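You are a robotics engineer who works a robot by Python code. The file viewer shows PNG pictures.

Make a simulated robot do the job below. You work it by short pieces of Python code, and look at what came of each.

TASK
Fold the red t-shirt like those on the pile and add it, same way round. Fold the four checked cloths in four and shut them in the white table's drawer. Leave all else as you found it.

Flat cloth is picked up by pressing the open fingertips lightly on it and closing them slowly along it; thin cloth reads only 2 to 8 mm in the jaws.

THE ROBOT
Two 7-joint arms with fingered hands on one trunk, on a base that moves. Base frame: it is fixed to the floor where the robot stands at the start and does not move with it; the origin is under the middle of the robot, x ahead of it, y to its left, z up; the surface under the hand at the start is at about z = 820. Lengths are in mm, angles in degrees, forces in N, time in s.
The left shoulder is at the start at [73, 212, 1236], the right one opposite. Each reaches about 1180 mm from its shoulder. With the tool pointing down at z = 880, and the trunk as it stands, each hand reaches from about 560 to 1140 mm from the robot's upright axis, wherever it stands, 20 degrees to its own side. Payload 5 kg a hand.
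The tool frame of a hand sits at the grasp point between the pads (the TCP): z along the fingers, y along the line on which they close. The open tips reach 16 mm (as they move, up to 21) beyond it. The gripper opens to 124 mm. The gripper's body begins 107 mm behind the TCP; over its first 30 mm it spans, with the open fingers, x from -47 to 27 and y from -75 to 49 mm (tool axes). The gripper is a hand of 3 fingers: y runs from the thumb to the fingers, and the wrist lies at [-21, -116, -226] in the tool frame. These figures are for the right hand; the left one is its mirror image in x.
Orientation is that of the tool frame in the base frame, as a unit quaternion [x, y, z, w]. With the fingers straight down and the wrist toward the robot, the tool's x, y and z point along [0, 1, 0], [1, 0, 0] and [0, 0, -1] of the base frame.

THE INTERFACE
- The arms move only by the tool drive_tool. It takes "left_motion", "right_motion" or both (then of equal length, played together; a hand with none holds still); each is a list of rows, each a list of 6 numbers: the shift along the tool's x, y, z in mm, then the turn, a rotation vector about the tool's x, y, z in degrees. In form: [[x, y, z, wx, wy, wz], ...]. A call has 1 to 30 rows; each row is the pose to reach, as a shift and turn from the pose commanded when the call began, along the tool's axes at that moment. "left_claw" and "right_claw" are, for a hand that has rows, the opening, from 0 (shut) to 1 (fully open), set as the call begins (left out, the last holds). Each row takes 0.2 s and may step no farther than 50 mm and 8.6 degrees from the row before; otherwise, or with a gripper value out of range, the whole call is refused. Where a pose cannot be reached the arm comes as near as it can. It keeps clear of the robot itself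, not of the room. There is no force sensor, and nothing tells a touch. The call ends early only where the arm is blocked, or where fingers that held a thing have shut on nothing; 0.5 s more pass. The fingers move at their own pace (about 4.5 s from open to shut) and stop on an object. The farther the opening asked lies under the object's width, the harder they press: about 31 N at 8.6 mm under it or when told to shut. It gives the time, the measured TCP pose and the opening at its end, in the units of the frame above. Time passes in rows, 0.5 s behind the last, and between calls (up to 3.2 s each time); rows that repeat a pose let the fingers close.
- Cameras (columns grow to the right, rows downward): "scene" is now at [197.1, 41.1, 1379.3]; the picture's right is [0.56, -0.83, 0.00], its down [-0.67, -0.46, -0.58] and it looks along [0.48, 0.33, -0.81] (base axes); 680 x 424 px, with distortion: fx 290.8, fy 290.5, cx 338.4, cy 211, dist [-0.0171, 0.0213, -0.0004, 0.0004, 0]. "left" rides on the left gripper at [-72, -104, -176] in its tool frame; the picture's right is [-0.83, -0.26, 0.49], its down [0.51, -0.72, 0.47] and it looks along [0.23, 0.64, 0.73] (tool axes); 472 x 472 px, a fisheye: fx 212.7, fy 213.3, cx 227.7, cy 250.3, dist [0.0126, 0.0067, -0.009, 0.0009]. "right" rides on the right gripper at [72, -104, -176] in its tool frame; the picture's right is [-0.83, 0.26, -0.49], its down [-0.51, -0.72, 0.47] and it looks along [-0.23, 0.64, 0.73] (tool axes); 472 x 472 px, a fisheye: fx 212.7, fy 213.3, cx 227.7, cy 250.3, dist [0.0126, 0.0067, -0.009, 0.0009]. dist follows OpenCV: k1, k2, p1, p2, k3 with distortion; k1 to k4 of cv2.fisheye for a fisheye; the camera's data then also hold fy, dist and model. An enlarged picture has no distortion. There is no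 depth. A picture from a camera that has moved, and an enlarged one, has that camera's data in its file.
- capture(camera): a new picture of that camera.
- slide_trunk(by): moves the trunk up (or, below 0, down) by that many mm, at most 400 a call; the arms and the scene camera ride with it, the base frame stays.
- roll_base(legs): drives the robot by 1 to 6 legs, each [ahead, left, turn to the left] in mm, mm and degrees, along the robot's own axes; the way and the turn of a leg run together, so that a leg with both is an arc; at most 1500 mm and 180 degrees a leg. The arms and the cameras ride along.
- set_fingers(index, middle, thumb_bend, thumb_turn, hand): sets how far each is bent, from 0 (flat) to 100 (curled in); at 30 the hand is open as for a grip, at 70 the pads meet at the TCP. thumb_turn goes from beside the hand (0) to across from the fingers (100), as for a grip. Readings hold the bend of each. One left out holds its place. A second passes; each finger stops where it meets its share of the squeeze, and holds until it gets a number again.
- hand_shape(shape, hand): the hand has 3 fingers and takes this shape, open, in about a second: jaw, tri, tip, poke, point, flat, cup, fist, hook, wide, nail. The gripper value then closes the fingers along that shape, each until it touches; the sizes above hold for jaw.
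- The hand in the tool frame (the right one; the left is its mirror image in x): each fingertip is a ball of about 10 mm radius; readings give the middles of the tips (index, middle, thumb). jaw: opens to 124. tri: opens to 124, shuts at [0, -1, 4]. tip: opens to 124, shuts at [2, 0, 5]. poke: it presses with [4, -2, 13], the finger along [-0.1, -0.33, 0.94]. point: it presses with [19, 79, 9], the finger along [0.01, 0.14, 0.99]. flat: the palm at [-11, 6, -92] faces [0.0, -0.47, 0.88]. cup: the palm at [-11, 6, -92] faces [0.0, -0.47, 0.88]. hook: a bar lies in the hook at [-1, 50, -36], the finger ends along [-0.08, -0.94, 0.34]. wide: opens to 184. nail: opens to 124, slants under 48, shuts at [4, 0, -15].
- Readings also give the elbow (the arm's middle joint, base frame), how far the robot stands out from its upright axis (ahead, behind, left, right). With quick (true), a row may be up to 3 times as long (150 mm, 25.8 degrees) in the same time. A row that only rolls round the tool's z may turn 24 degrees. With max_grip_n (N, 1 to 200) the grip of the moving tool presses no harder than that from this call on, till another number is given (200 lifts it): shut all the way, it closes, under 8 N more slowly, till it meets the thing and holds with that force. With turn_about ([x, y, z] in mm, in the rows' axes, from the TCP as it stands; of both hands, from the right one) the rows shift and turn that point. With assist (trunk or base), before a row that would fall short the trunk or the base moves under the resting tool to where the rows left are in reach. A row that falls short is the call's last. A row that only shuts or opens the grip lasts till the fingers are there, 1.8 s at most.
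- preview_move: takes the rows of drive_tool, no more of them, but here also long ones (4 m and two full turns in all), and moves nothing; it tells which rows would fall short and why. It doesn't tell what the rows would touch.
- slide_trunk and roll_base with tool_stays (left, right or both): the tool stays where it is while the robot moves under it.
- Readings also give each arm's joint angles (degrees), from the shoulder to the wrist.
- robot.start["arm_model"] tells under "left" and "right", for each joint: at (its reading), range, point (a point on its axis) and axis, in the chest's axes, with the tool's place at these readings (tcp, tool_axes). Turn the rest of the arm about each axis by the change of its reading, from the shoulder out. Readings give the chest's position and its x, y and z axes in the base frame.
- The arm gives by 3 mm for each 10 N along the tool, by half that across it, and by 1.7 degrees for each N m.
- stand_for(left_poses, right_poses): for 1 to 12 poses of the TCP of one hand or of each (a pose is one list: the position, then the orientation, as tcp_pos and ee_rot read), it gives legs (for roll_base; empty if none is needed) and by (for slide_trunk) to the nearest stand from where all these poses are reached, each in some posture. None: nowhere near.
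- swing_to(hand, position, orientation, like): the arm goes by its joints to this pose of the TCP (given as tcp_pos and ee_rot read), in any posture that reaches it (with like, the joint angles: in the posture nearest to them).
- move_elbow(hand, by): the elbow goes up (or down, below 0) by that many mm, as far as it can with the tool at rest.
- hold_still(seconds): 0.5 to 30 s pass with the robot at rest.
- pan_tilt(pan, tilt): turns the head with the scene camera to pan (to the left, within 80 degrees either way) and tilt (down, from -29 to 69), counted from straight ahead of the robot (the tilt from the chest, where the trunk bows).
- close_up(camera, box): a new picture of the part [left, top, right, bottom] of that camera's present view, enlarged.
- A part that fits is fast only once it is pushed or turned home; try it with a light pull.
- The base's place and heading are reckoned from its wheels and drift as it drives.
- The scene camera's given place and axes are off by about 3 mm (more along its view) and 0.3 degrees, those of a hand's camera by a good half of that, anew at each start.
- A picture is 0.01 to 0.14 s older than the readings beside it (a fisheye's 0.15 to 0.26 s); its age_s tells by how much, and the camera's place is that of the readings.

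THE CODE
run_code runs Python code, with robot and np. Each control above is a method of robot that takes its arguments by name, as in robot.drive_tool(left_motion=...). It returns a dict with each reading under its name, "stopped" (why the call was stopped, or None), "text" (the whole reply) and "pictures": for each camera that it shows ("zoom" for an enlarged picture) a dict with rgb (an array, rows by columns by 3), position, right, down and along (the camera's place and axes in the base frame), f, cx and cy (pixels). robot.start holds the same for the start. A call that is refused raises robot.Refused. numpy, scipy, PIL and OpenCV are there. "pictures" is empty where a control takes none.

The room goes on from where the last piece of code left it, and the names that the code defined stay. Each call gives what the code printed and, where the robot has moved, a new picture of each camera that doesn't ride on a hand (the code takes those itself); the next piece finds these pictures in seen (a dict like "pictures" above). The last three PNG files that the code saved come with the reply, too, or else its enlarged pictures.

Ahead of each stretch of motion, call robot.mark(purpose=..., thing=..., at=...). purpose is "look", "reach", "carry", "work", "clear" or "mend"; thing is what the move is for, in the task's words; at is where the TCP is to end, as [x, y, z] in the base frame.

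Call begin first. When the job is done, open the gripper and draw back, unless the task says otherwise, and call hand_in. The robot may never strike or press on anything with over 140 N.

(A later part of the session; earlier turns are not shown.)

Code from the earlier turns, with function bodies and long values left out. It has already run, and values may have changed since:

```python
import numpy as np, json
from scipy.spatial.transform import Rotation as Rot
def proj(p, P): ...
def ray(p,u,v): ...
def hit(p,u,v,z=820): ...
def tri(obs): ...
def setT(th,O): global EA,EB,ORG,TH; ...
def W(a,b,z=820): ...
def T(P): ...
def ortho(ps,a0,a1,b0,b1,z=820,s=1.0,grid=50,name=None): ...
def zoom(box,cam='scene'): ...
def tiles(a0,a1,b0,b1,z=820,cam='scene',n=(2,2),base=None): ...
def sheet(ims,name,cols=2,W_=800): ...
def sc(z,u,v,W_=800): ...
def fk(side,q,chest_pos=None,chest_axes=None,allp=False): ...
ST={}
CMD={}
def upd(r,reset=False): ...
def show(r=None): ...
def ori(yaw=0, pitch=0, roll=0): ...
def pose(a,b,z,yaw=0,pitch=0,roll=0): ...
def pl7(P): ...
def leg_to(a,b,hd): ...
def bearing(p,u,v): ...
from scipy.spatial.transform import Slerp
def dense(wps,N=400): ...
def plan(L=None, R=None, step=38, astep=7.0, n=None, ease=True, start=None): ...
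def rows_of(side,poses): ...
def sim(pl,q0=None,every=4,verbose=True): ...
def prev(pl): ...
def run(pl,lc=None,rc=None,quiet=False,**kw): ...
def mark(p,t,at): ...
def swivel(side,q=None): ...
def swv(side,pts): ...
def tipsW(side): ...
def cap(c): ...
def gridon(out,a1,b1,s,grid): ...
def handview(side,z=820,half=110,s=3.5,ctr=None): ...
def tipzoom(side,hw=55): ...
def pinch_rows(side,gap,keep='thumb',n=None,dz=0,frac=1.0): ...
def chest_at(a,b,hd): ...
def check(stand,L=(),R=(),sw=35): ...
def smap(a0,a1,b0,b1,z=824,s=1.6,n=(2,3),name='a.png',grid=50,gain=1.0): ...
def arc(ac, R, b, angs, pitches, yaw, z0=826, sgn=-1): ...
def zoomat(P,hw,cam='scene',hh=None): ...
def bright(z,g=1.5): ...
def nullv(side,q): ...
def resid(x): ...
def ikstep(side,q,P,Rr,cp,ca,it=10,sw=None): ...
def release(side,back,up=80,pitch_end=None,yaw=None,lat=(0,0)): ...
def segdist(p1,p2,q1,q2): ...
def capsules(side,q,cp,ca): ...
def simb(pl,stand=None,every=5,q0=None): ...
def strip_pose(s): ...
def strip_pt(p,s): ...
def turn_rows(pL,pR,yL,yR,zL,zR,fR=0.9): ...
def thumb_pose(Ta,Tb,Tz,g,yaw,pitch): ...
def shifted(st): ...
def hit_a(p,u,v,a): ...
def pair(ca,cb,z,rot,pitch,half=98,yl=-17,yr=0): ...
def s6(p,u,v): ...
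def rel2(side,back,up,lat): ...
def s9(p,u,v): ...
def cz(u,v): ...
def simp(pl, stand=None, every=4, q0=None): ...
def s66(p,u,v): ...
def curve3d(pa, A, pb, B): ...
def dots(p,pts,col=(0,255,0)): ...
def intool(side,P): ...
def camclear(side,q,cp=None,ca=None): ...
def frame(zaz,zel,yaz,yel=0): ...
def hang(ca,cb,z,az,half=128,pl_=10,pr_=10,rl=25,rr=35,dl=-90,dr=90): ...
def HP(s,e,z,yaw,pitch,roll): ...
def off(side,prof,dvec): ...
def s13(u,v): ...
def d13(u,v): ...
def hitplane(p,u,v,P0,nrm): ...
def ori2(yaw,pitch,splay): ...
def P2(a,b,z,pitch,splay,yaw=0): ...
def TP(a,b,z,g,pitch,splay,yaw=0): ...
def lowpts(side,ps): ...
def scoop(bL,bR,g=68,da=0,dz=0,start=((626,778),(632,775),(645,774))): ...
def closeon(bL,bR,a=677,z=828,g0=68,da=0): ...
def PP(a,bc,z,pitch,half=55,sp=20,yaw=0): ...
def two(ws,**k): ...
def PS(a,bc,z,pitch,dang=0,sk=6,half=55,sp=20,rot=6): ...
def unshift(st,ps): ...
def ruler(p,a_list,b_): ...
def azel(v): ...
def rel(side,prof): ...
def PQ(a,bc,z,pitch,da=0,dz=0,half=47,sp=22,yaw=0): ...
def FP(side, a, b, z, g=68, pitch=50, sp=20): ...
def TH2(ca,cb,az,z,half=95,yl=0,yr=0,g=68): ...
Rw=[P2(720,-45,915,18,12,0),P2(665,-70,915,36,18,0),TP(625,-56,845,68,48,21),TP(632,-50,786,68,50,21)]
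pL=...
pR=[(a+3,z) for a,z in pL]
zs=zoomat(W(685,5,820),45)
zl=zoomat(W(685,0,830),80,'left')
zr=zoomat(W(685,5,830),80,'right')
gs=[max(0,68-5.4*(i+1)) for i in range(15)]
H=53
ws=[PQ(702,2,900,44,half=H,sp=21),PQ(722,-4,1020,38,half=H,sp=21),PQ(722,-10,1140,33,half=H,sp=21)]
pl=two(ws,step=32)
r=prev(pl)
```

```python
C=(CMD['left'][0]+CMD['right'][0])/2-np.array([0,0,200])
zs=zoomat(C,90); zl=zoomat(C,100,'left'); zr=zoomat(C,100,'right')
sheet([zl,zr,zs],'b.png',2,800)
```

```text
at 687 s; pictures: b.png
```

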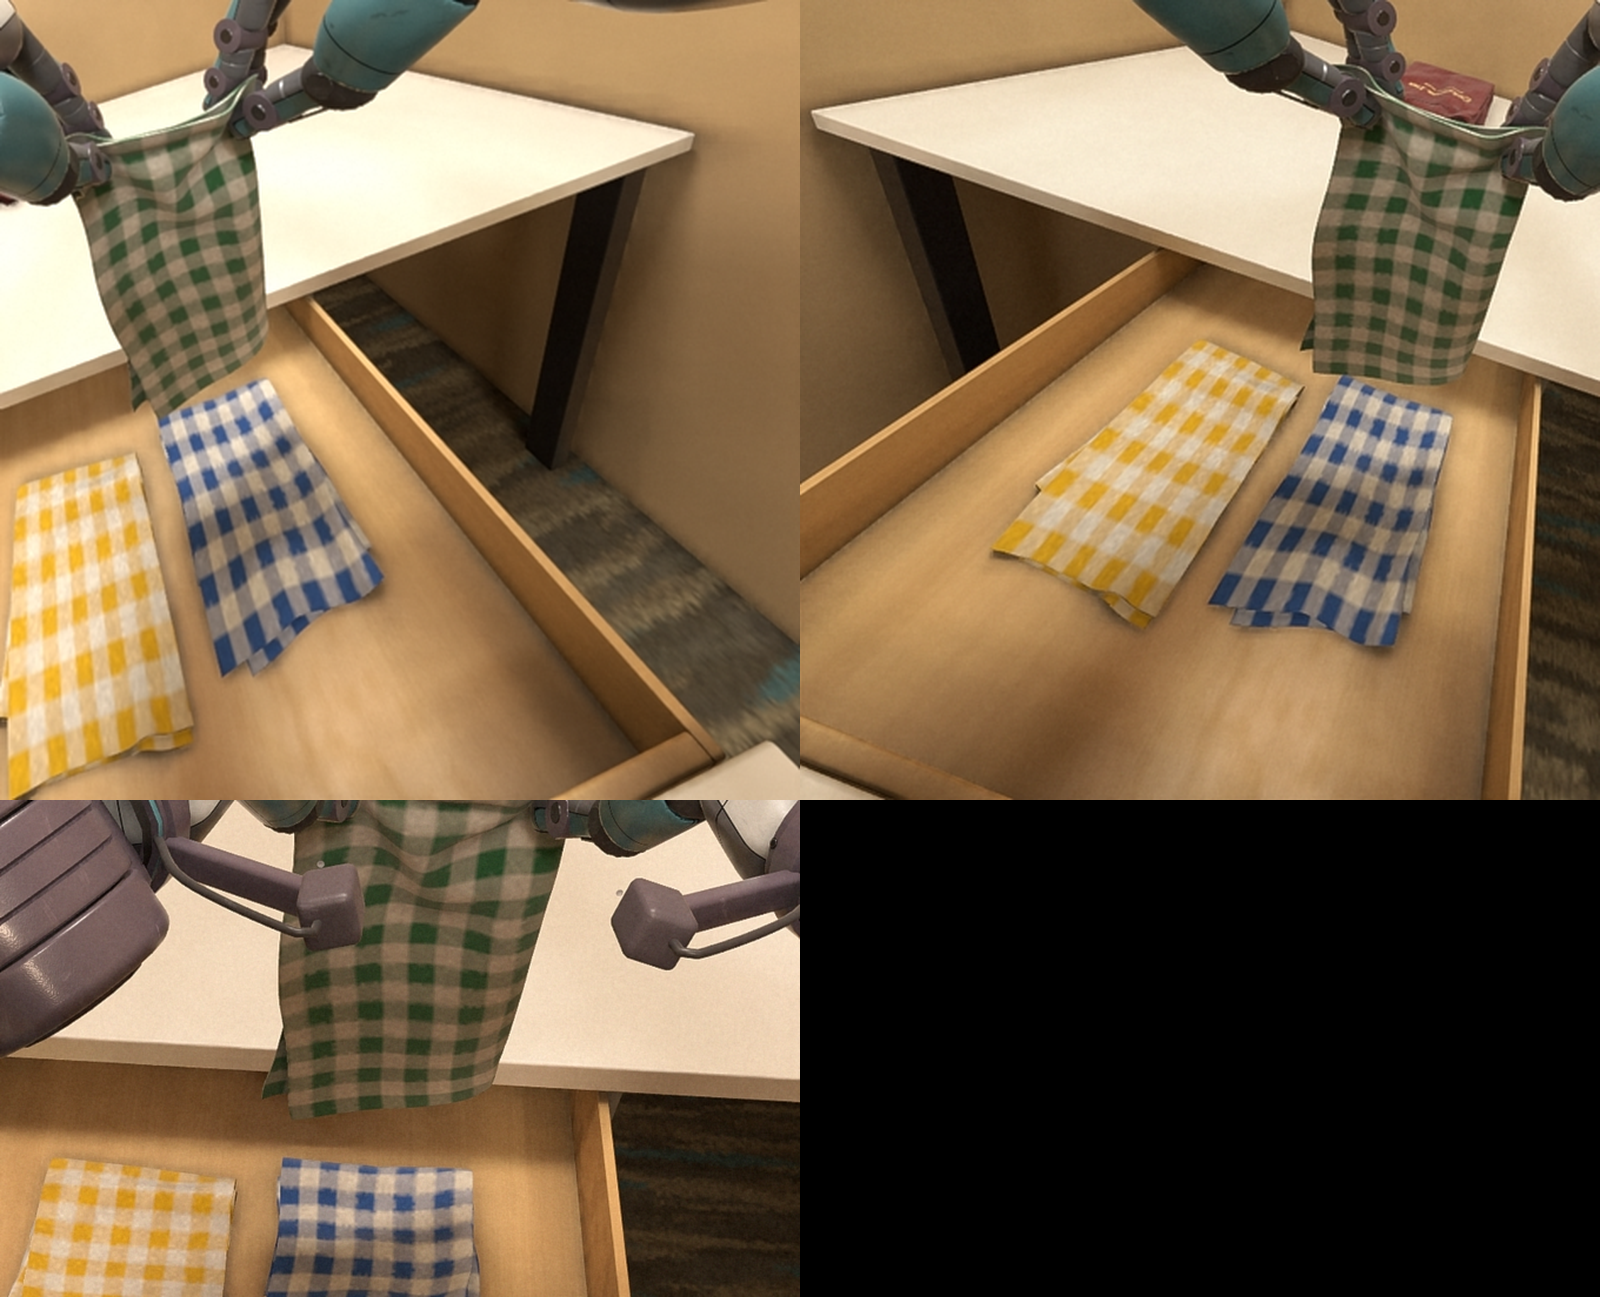

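```python
for nm,o in {'BL':[sc(zl,158,418),sc(zr,514,373),sc(zs,292,317)],'BL2':[sc(zl,134,410),sc(zr,501,349),sc(zs,263,298)],'BR':[sc(zl,262,348),sc(zr,660,376),sc(zs,490,287)],
             'blue near L':[sc(zl,222,676),sc(zr,409,603)],'blue near R':[sc(zl,383,578),sc(zr,594,644)],'blue far R':[sc(zl,270,381),sc(zr,651,415),sc(zs,472,371)]}.items():
    X,e=tri(o); print(nm,T(X).round(),np.round(e,1))
bc=-53
ws=[PQ(550,bc,1092,34,2,half=H,sp=21),PQ(492,bc,1036,34,4,half=H,sp=21),PQ(482,bc,1010,32,5,half=H,sp=21),PQ(522,bc,991,28,3,half=H,sp=21),PQ(574,bc,948,22,1,half=H,sp=21),PQ(652,bc,872,13,half=H,sp=21)]
pl=two(ws,step=24); r=prev(pl); simp(pl)
```

```text
BL [601.  12. 860.] [1.7 2.3 1.5]
BL2 [607.  32. 870.] [1.9 1.3 1.6]
BR [ 638. -114.  853.] [9.3 3.8 5.7]
blue near L [517.  23. 708.] [0.2 0.2]
blue near R [ 531. -130.  705.] [0.6 0.6]
blue far R [ 673. -126.  721.] [3.2 5.  2.9]
preview: every row is in reach
left plain: elbow end [ 204.  434. 1010.] b range 434.0 480.0 z min 993.0 q [ 37.  31. -52. 106.  10. -53.  66.] e 0.0
right plain: elbow end [ 221. -548. 1119.] b range -618.0 -548.0 z min 1119.0 q [ 49.  48. -68. 107.  13. -43.  81.] e 0.0
at 689 s; pictures: scene
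```

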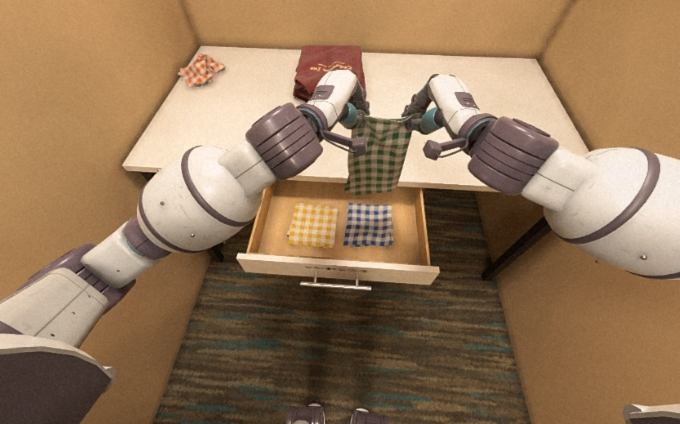

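```python
ws=[PQ(556,bc,1092,34,2,half=H,sp=21),PQ(508,bc,1032,34,4,half=H,sp=21),PQ(499,bc,1002,32,5,half=H,sp=21),PQ(537,bc,983,28,3,half=H,sp=21),PQ(586,bc,941,22,1,half=H,sp=21),PQ(657,bc,868,13,half=H,sp=21)]
pl=two(ws,step=24); r=prev(pl)
if 'every row' in r['text']:
    mark('carry','green checked cloth',ws[-1][1]); run(pl)
    i1,_=handview('left',z=716,half=130,s=3,ctr=(580,-50)); i2,_=handview('right',z=716,half=130,s=3,ctr=(580,-50))
    sheet([i1,i2],'b.png',2,800)
```

```text
preview: every row is in reach
left tcp [6.560e+02 3.000e-01 8.682e+02] err [-1.   0.3  0.2] rot err [-0.1 -0.2 -0. ] gap 0.0 elb [ 203.  431. 1008.] q [36.3, 30.9, -51.1, 104.5, 9.8, -52.1, 65.2]
    tips [[-9.6, 8.1, 5.4], [9.9, 5.6, 7.2], [-3.0, -8.9, 4.6]] bend [69.0, 70.0, 70.0, 100.0]
right tcp [ 656.7 -105.5  868.1] err [-0.3  0.5  0.1] rot err [-0.2  0.3 -0.3] gap 0.0 elb [ 222. -545. 1116.] q [48.5, 47.6, -68.0, 106.1, 12.6, -41.9, 80.9]
    tips [[8.9, 6.3, 6.0], [-14.8, 2.9, 4.2], [-0.1, -9.3, 3.7]] bend [69.0, 72.0, 70.0, 100.0]
t 695.5 base [-22.  -6.] 0.5 out [730.0, 260.0, 520.0, 640.0] chest [ -34.   -4. 1376.] trunk [-556.0, 7.0] head [4.9, 55.9]
at 696 s; pictures: scene, b.png
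```

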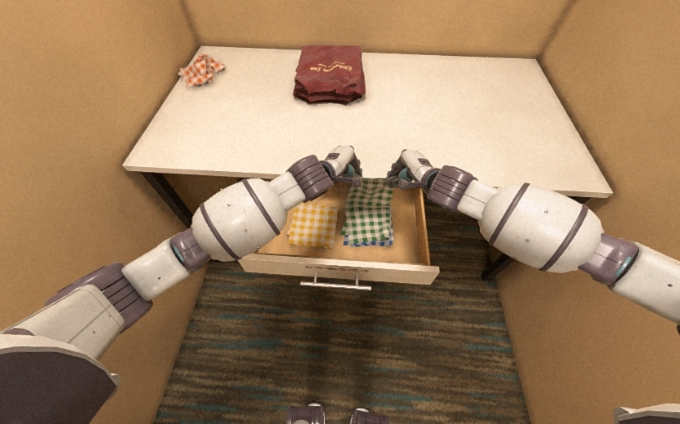

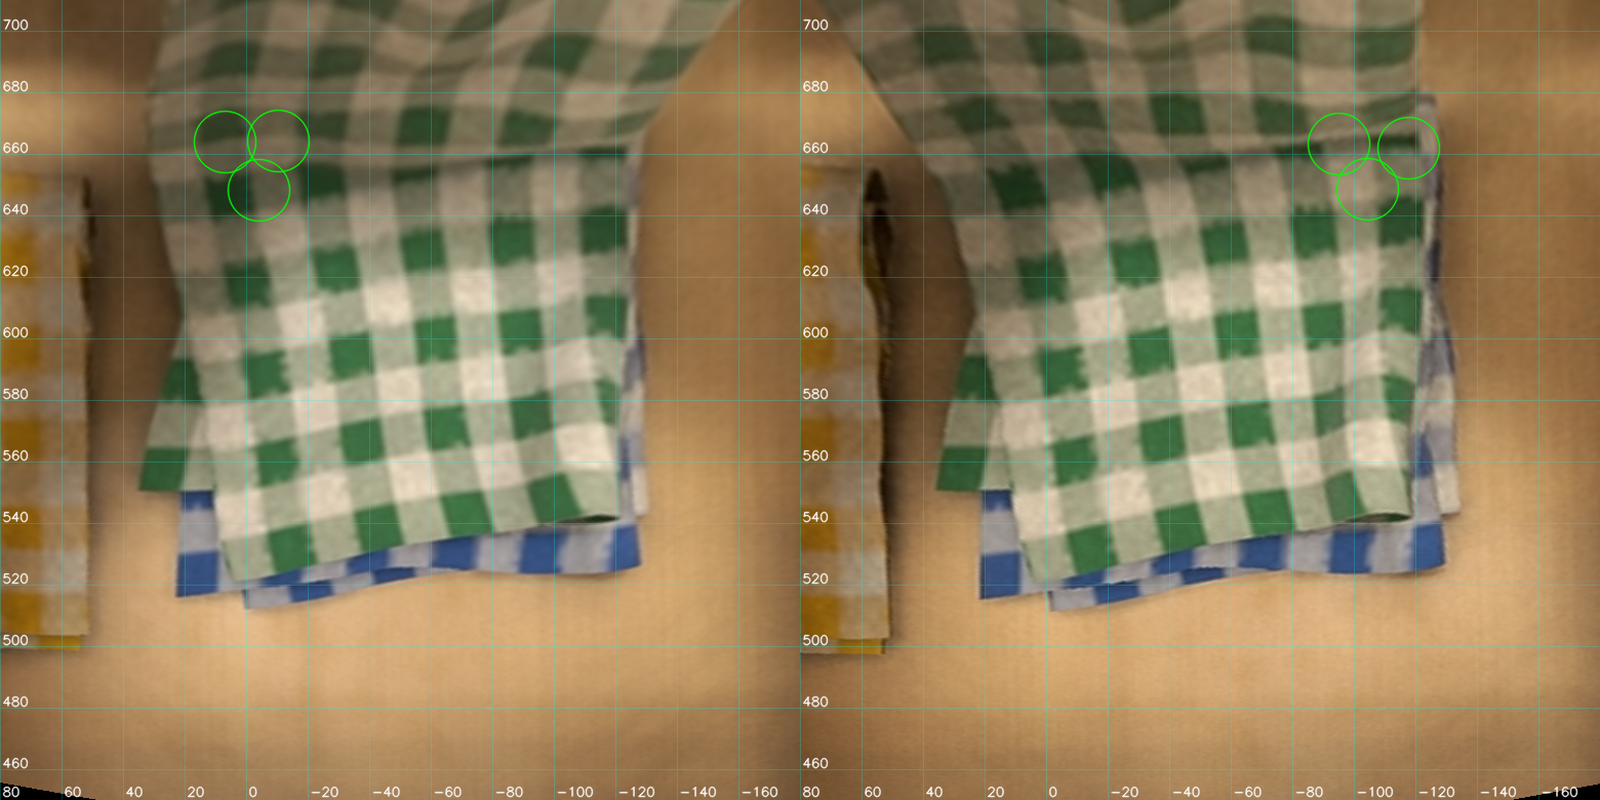

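```python
bc=-50
ws=[PQ(642,bc,854,14,-1,half=H,sp=21),PQ(615,bc,818,16,-1,half=H,sp=21),PQ(596,bc,778,19,-2,half=H,sp=21),PQ(589,bc,752,21,-2,half=H,sp=21)]
pl=two(ws,step=20); r=prev(pl)
if 'every row' in r['text']:
    mark('work','green checked cloth',ws[-1][1]); run(pl)
    C=W(595,-50,730)
    zl=zoomat(C,100,'left'); zr=zoomat(C,100,'right')
    ps=tiles(460,720,-200,120,z=722,n=(1,1)); im=gridon(ortho(ps,460,720,-200,120,z=722,s=2.5,grid=0),720,120,2.5,20)
    sheet([zl,zr,im],'b.png',2,800)
```

```text
preview: every row is in reach
left tcp [586.2   4.  752. ] err [-0.8  1.   0. ] rot err [-0.1  0.3 -0.1] gap 0.0 elb [ 94. 416. 954.] q [20.1, 28.8, -48.4, 101.2, -16.0, -37.4, 73.9]
    tips [[-9.6, 8.1, 5.4], [10.0, 5.7, 5.7], [-3.0, -8.9, 4.6]] bend [69.0, 70.0, 70.0, 100.0]
right tcp [ 591.7 -102.4  751.8] err [ 0.7  0.6 -0.2] rot err [-0.   0.2 -0.1] gap 0.0 elb [ 134. -523. 1035.] q [29.1, 43.7, -61.0, 102.1, -19.5, -33.7, 94.2]
    tips [[8.9, 6.3, 6.0], [-14.8, 2.9, 4.2], [-0.1, -9.3, 3.7]] bend [69.0, 72.0, 70.0, 100.0]
t 698.5 base [-22.  -6.] 0.5 out [660.0, 260.0, 510.0, 620.0] chest [ -33.   -4. 1376.] trunk [-556.0, 7.0] head [4.9, 55.9]
at 698 s; pictures: scene, b.png
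```

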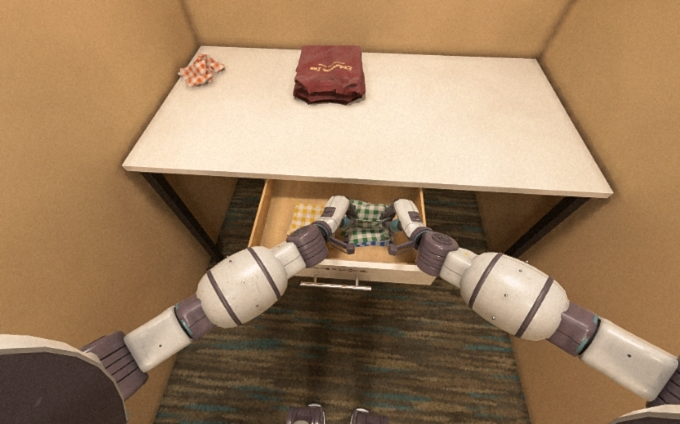

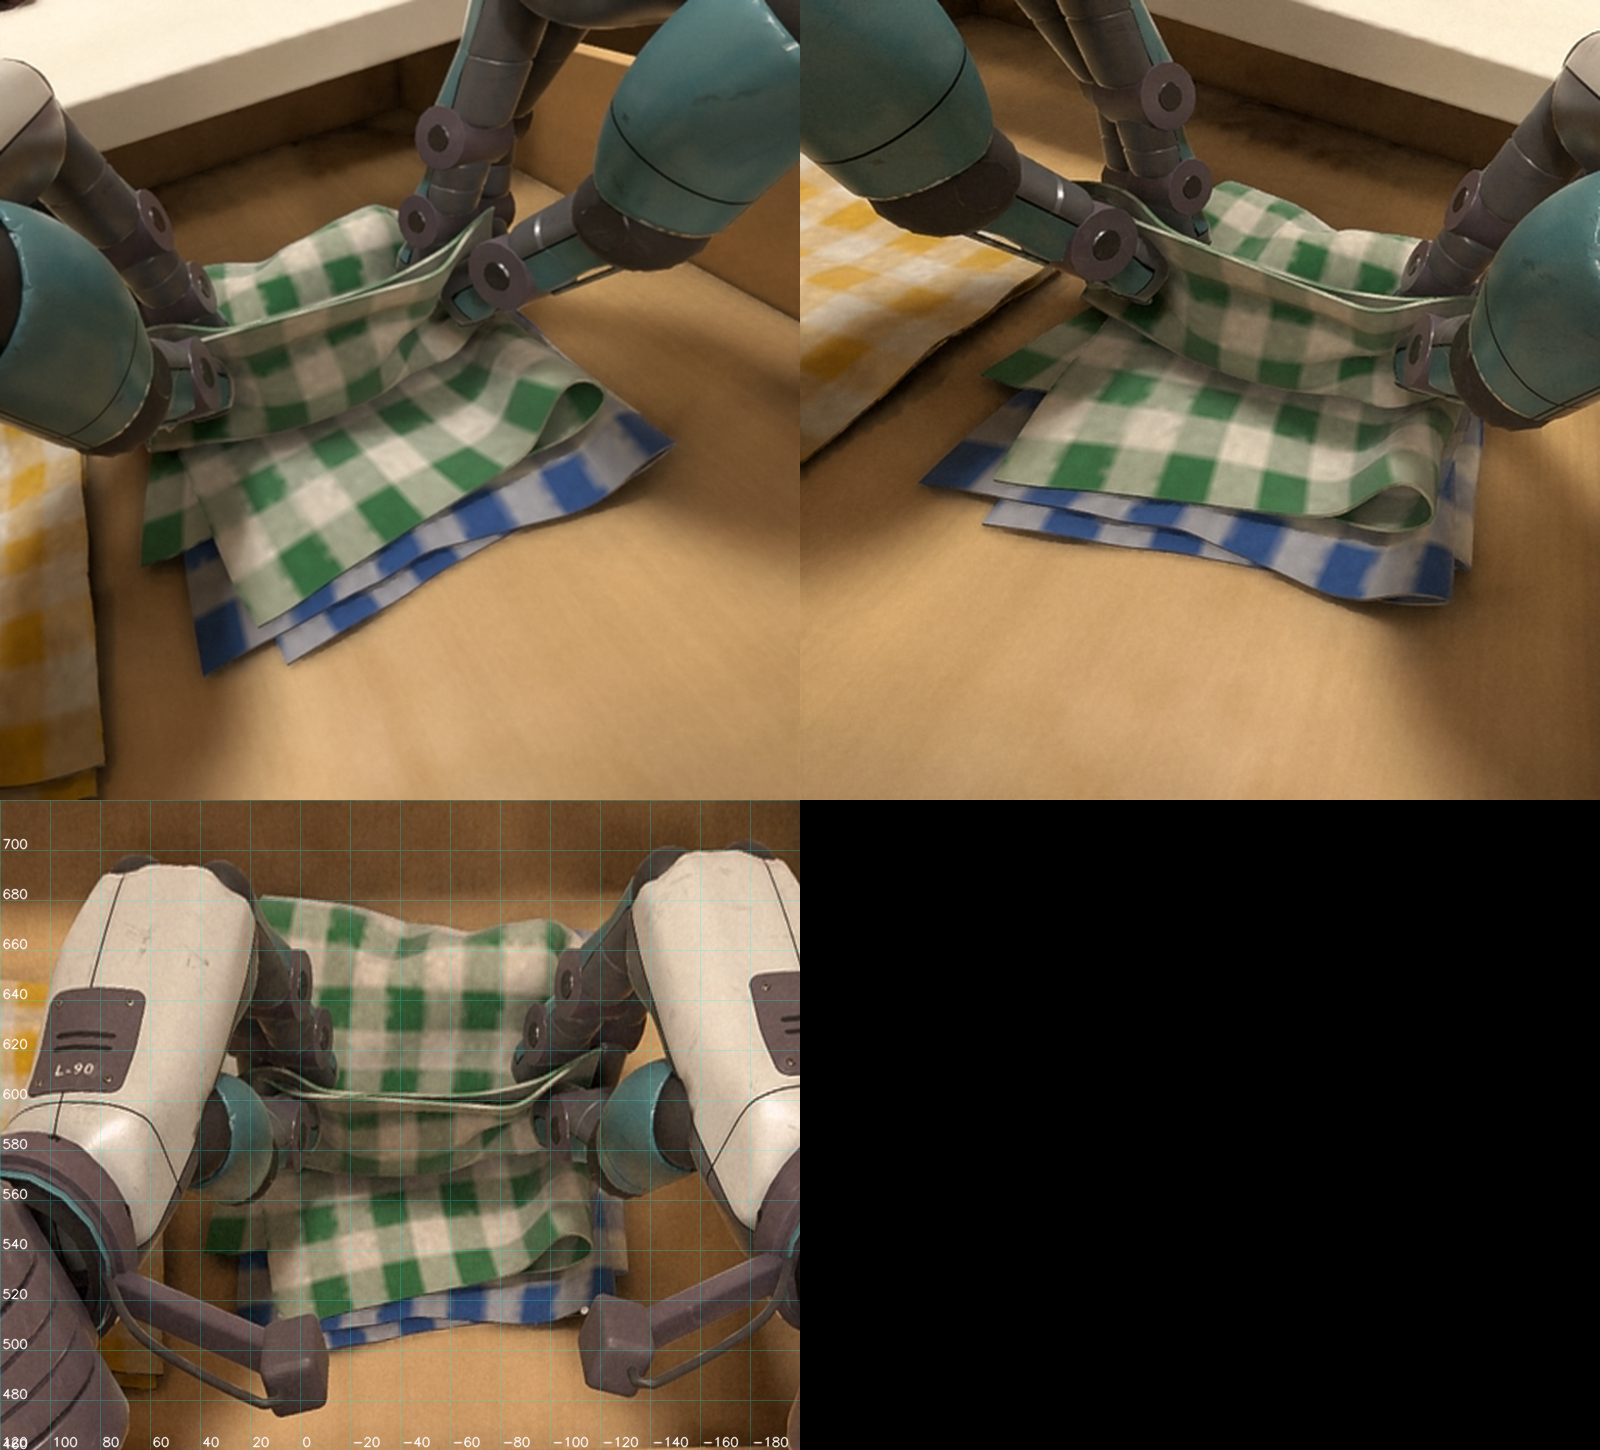

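```python
prof=[(1,1),(2,2),(3,4),(4,8),(5,16),(5,30)]
rl={k:off(k,prof,(-1,0)) for k in ('left','right')}
st={k:v[-1] for k,v in rl.items()}
Lw=[P2(585,15,838,22,-20),P2(610,80,915,22,-14),P2(660,180,965,24,-6,0)]
Rw=[P2(590,-112,838,22,21),P2(605,-150,910,26,18),P2(640,-200,955,32,12)]
p2=plan(Lw,Rw,start=st,step=34)
pl={k:rl[k]+p2[k] for k in rl}; r=prev(pl); simp(pl)
if 'every row' in r['text']:
    mark('clear','green checked cloth',Rw[-1]); run(pl,lc=0.45,rc=0.45)
    ps=tiles(440,720,-220,260,z=718,n=(1,2)); im=gridon(ortho(ps,440,720,-220,260,z=718,s=1.7,grid=0),720,260,1.7,20)
    zl=zoomat(W(600,-50,720),60,'left'); zr=zoomat(W(600,-50,720),70,'right')
    sheet([zl,zr,im],'b.png',2,800)
```

```text
preview: every row is in reach
left plain: elbow end [ 158.  542. 1074.] b range 416.0 542.0 z min 954.0 q [ 34.  47. -44. 117.   5. -57.  62.] e 0.0
right plain: elbow end [ 145. -603. 1139.] b range -603.0 -523.0 z min 1035.0 q [ 38.  58. -58. 119. -12. -45.  88.] e 0.0
left tcp [659.2 180.4 965. ] err [-0.8  0.4 -0. ] rot err [-0.2 -0.2 -0.2] gap 55.5 elb [ 157.  544. 1076.] q [34.5, 47.3, -44.2, 117.4, 4.8, -56.8, 62.2]
    tips [[-8.2, 37.1, 5.0], [15.3, 37.3, 5.0], [-0.4, -39.3, 3.6]] bend [52.0, 52.0, 52.0, 100.0]
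right tcp [ 640.1 -199.5  955. ] err [0.1 0.5 0. ] rot err [ 0.2 -0.2 -0.1] gap 54.7 elb [ 146. -604. 1140.] q [38.7, 57.9, -58.3, 118.6, -11.9, -45.1, 87.6]
    tips [[7.8, 37.2, 5.2], [-15.3, 37.1, 5.1], [-0.7, -38.8, 3.5]] bend [52.0, 52.0, 54.0, 100.0]
t 702.9 base [-22.  -6.] 0.5 out [740.0, 260.0, 640.0, 690.0] chest [ -33.   -4. 1376.] trunk [-556.0, 7.0] head [4.9, 55.9]
at 703 s; pictures: scene, b.png
```

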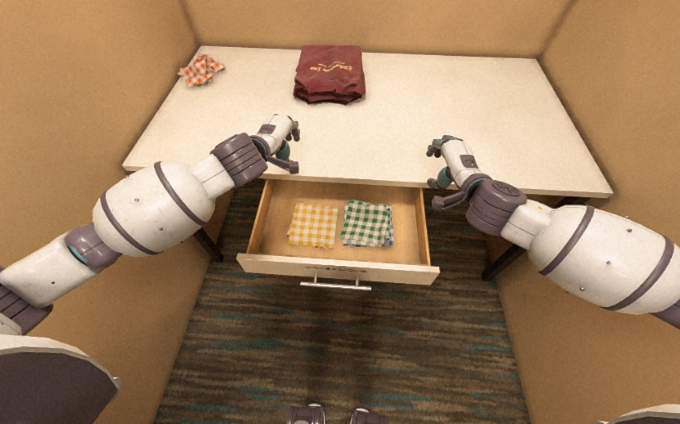

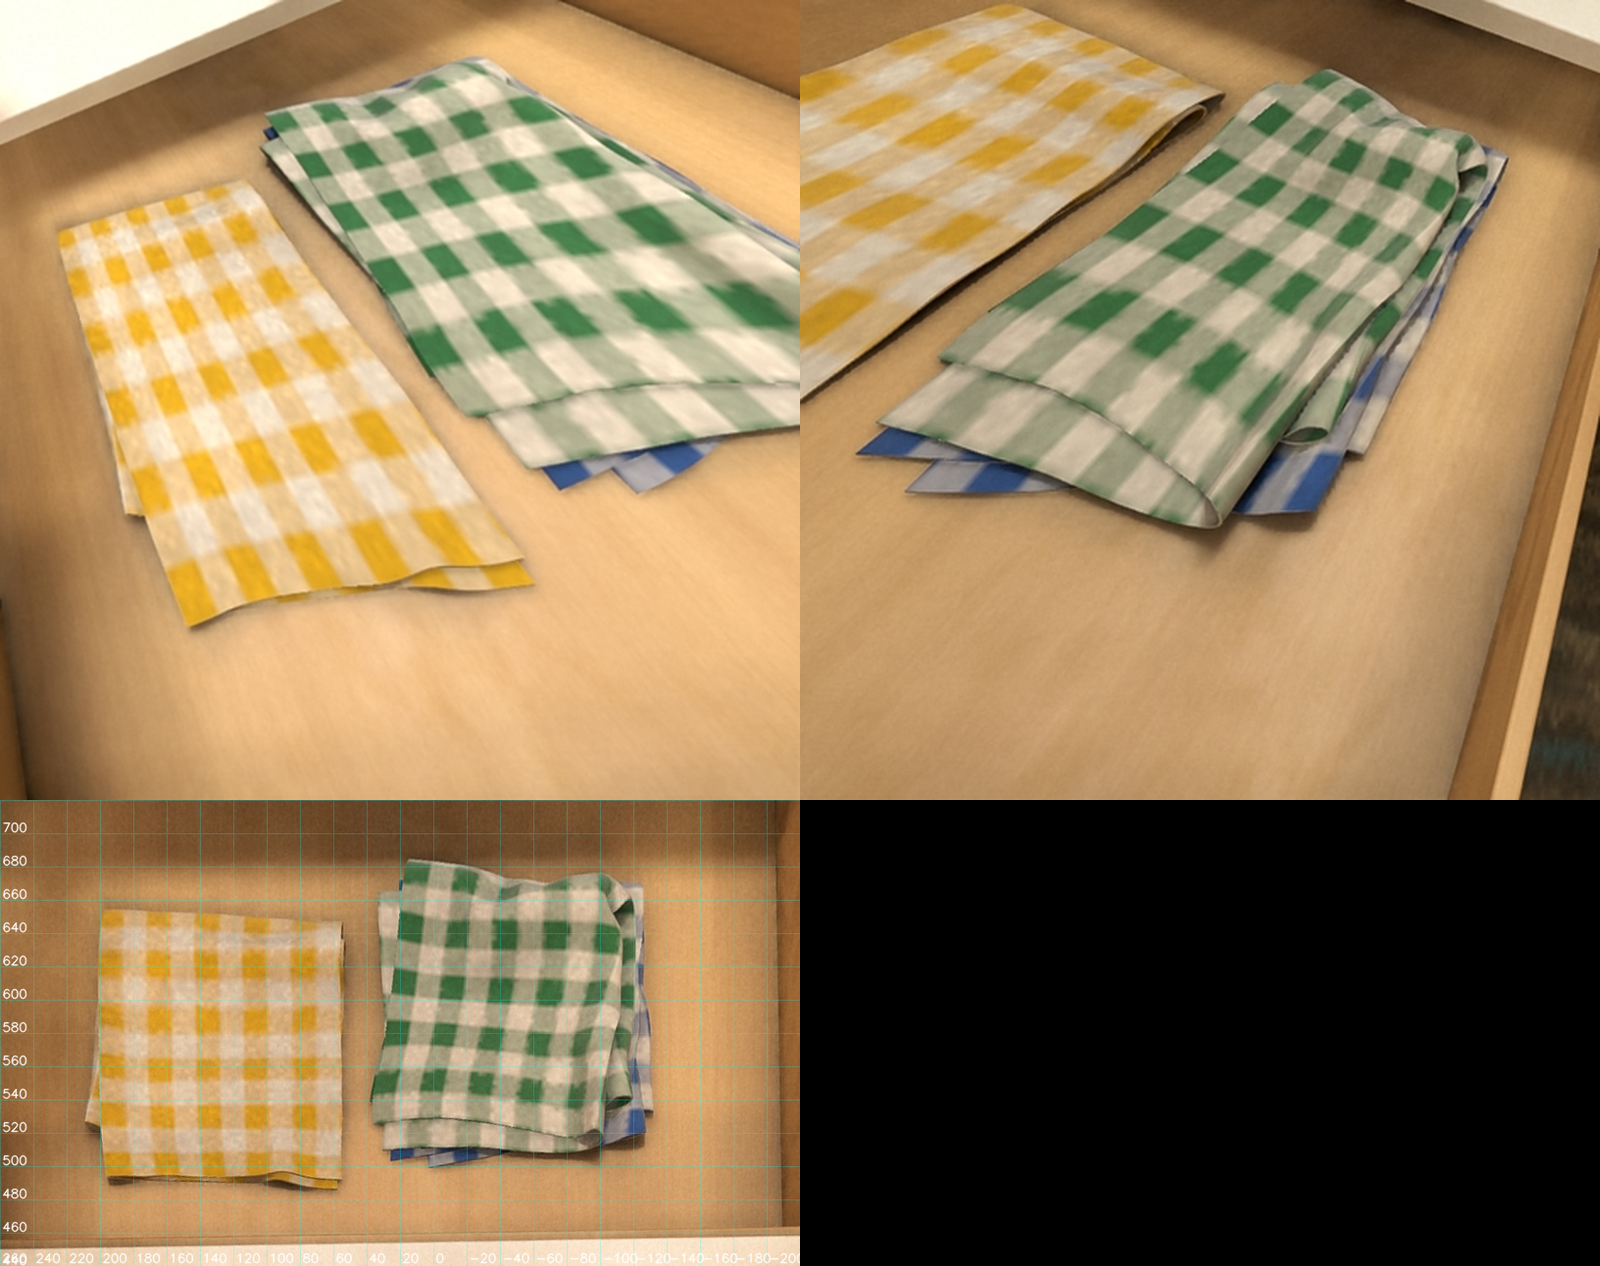

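```python
zs=zoomat(W(1250,690,835),32); sheet([zs],'a.png',1,1000)
def lst(ps): return [float(x) for x in np.concatenate([ps[0],ps[1].as_quat()])]
for tgt in [pose(1180,640,840,25,5),pose(1180,640,845,25,35),pose(1260,662,860,22,35)]:
    r=robot.stand_for(left_poses=[lst(tgt)]); print({k:v for k,v in r.items() if k in('legs','by')})
print(ST['chest position'],ST['chest axes'],robot.start['chest position'],robot.start['chest axes'],robot.start['trunk travel left (down, up)'], robot.start['stands out'])
tcp,Rt,pts,axs=fk('left',ST['left_joint angles'],ST['chest position'],ST['chest axes'],True); print([T(p).round() for p in pts])
```

```text
{'legs': [[375.0, 75.0, 0.0]], 'by': -100.0}
{'legs': [[225.0, 150.0, 0.0]], 'by': -200.0}
{'legs': [[375.0, 150.0, 0.0]], 'by': -100.0}
[-29.6, -15.2, 1376.0] [[0.9216, 0.3585, -0.1488], [-0.3625, 0.932, 0.0], [0.1386, 0.054, 0.9889]] [54.9, -0.1, 1245.0] [[0.8874, 0.0, -0.4611], [0.0, 1.0, 0.0], [0.4611, 0.0, 0.8874]] [-430.0, 133.0] [860.0, 260.0, 630.0, 330.0]
[array([ -14.,  124., 1373.]), array([ -14.,  208., 1373.]), array([  28.,  314., 1286.]), array([ 157.,  544., 1076.]), array([ 271.,  453., 1075.]), array([ 463.,  226., 1120.]), array([ 511.,  221., 1094.])]
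at 703 s; pictures: scene, a.png
```

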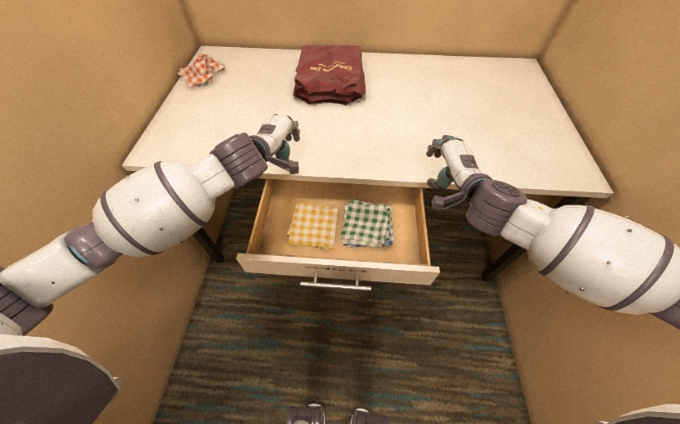

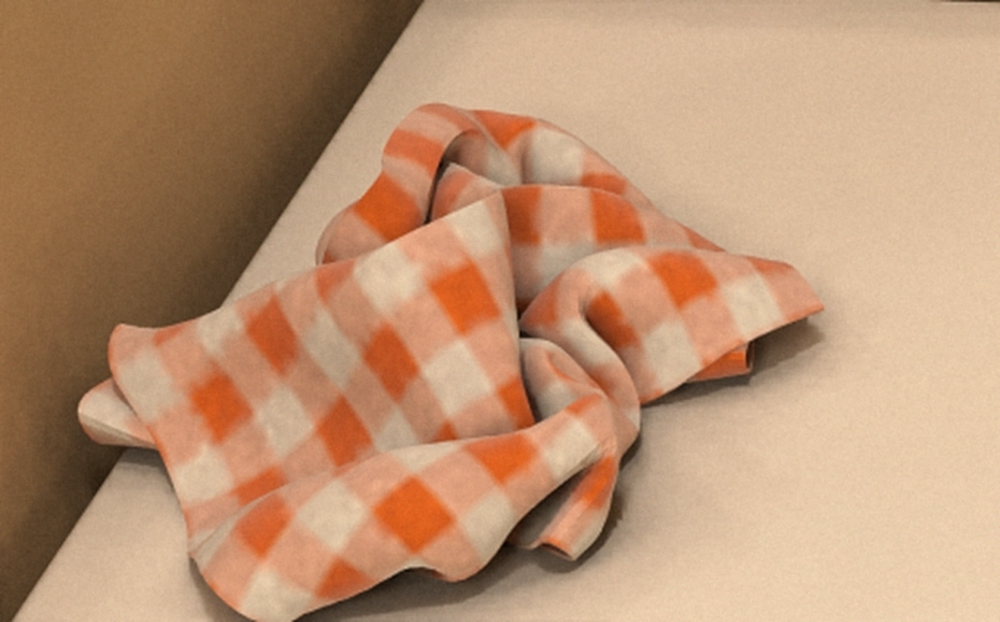

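```python
z_old=zs
mark('reach','orange checked cloth',W(1255,660,862))
upd(robot.roll_base(legs=[leg_to(222,70,0)]),True); show()
zs=zoomat(W(1250,690,840),38); zr=zoomat(W(1250,690,840),22,'right'); zl=zoomat(W(1250,690,840),40,'left')
sheet([zs,zl,zr],'a.png',2,800)
```

```text
left tcp [903.2 248.1 966. ] err [0. 0. 0.] rot err [0. 0. 0.] gap 55.5 elb [ 405.  615. 1076.] q [34.5, 47.2, -44.2, 117.5, 4.7, -56.8, 62.2]
    tips [[-8.2, 37.1, 5.0], [15.3, 37.3, 5.0], [-0.4, -39.3, 3.6]] bend [52.0, 52.0, 52.0, 100.0]
right tcp [ 880.9 -132.4  955.3] err [0. 0. 0.] rot err [0. 0. 0.] gap 54.7 elb [ 384. -532. 1140.] q [38.5, 57.9, -58.1, 118.6, -12.3, -45.0, 87.9]
    tips [[7.8, 37.2, 5.2], [-15.3, 37.1, 5.1], [-0.7, -38.8, 3.5]] bend [52.0, 52.0, 54.0, 100.0]
t 705.4 base [221.  71.] -0.3 out [740.0, 260.0, 640.0, 690.0] chest [ 209.   70. 1376.] trunk [-556.0, 7.0] head [4.9, 55.9]
at 705 s; pictures: scene, a.png
```

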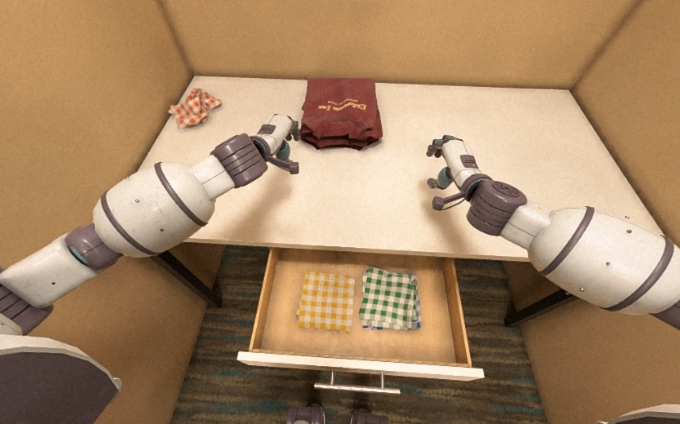

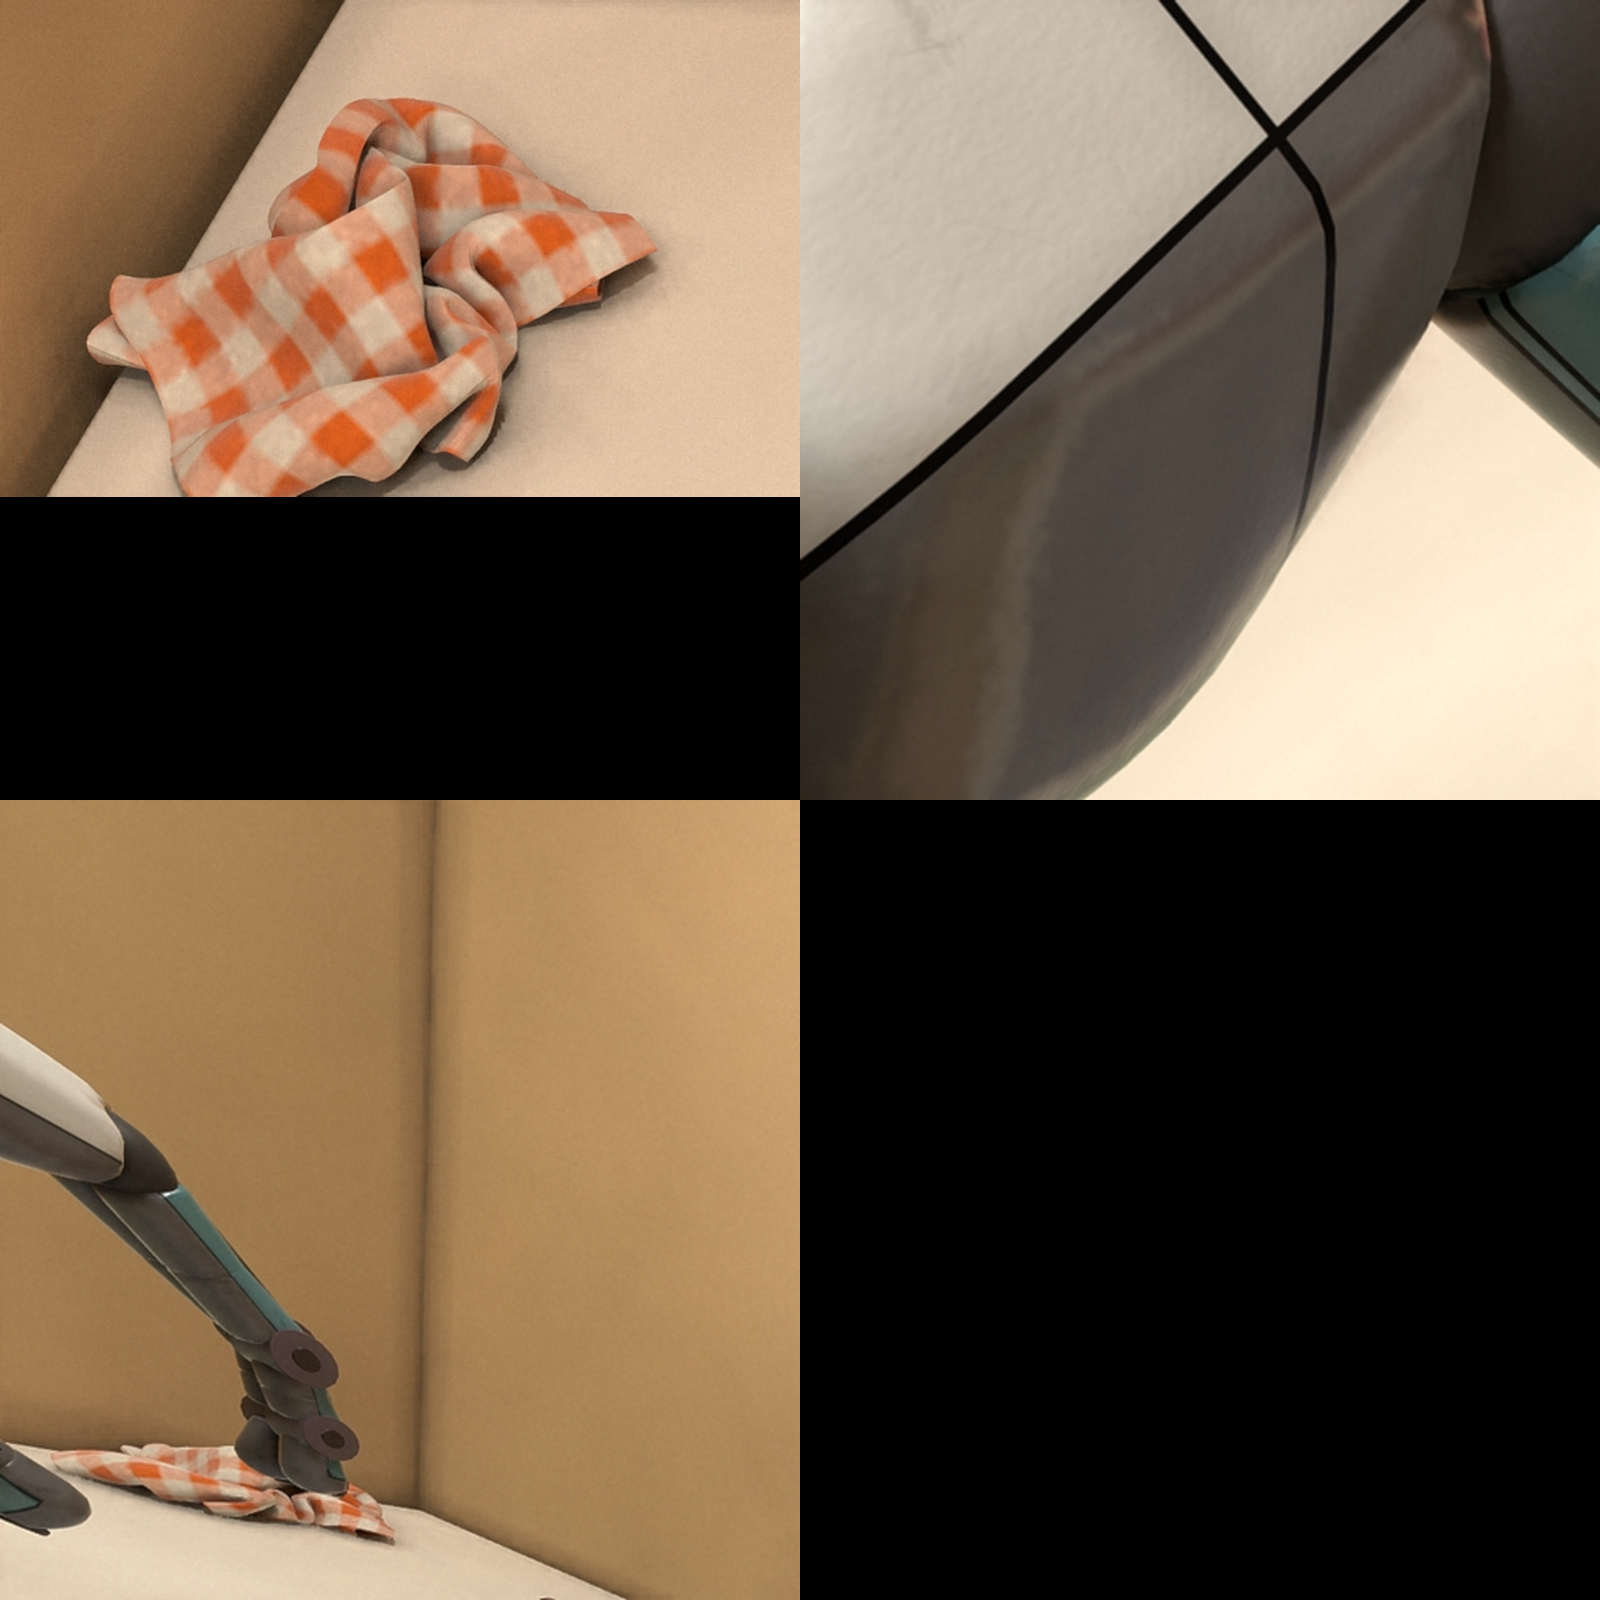

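```python
for nm,o in {'tip':[sc(z_old,822,308,1000),sc(zs,657,249),sc(zr,394,742)],'tip back':[sc(z_old,790,265,1000),sc(zs,630,214)],'peak':[sc(z_old,500,193,1000),sc(zs,407,180)],'edge end':[sc(z_old,643,403,1000),sc(zs,519,325)]}.items():
    X,e=tri(o); print(nm,T(X).round(),np.round(e,1))
def chest_low(a=None,b=None,hd=None):
    x,y,h=ST['robot x, y, heading']; Rz=Rot.from_euler('z',h,degrees=True)
    return np.array([x,y,0])+Rz.apply(robot.start['chest position']), Rz.apply(robot.start['chest axes'])
def simc(pl,cp,ca,q0=None,show_=True):
    out={}
    for k in pl:
        q=(q0 or {}).get(k,ST[k+'_joint angles']); E=[]; em=0
        for P,Rr in pl[k]:
            for _ in range(4): q,e,pts=ikstep(k,q,P,Rr,cp,ca,it=3)
            E.append(T(pts[3])); em=max(em,e)
        E=np.array(E); print(k,'elbow end',E[-1].round(),'b range',E[:,1].min().round(),E[:,1].max().round(),'z min',E[:,2].min().round(),'q',q.round(),'emax',round(em,1),'cam',camclear(k,q,cp,ca)); out[k]=q
    return out
cpl,cal=chest_low()
q0={}
for k in ('left','right'):
    q=ST[k+'_joint angles']
    for f in np.linspace(0,1,12)[1:]:
        cp_=np.array(ST['chest position'])*(1-f)+cpl*f; Ra=Slerp([0,1],Rot.from_matrix([np.array(ST['chest axes']).T,cal.T]))(f).as_matrix().T
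        for _ in range(3): q,e,pts=ikstep(k,q,*CMD[k],cp_,Ra,it=3)
    q0[k]=q; print(k,q.round(),T(pts[3]).round(),round(e,1))
for tgt in [pose(1275,605,838,20,15),pose(1275,605,838,20,28),pose(1180,650,850,22,15)]:
    pl=plan(L=[pose(1050,440,985,14,22),(tgt[0]+W(-40,-15,90),tgt[1]),tgt],step=40); simc(pl,cpl,cal,q0)
```

```text
tip [1265.  601.  838.] [2.2 1.2 3.3]
tip back [1287.  619.  835.] [0.4 0.4]
peak [1239.  670.  879.] [0.4 0.4]
edge end [1235.  649.  823.] [0.3 0.3]
left [ 55.  50. -34. 134.  15. -73.  57.] [471. 635. 963.] 0.0
right [ 58.  66. -48. 136.   2. -56.  80.] [ 422. -567. 1056.] 0.0
left elbow end [ 668.  515. 1044.] b range 515.0 655.0 z min 967.0 q [ 86.  32. -37.  41.  27. -42.  25.] emax 0.0 cam (106, 0)
left elbow end [ 630.  534. 1003.] b range 534.0 655.0 z min 967.0 q [ 78.  34. -35.  51.  11. -33.  41.] emax 0.0 cam (106, 0)
left elbow end [ 572.  604. 1013.] b range 604.0 656.0 z min 966.0 q [ 74.  45. -33.  65.  27. -50.  34.] emax 0.0 cam (106, 0)
at 705 s; pictures: none, as the robot has not moved
```

```python
p0=robot.start['pictures']; print(p0.keys())
p=cap('scene'); print(T(p['position']).round())
zz=zoom([260,340,420,424],'scene')
ims=[p0[k] for k in p0]+[zz]
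sheet(ims,'a.png',2,760)
print([k for k in robot.start.keys()])
```

```text
dict_keys(['scene', 'right', 'left'])
[ 327.   75. 1530.]
['stopped', 'text', 'time_s', 'left_tcp_pos', 'left_ee_rot', 'left_finger_gap', 'left_shape', 'left_bend', 'left_fingertips', 'left_joint angles', 'left_elbow', 'right_tcp_pos', 'right_ee_rot', 'right_finger_gap', 'right_shape', 'right_bend', 'right_fingertips', 'right_joint angles', 'right_elbow', 'trunk travel left (down, up)', 'robot x, y, heading', 'stands out', 'chest position', 'chest axes', 'head pan, tilt', 'pictures', 'arm_model']
at 705 s; pictures: a.png
```

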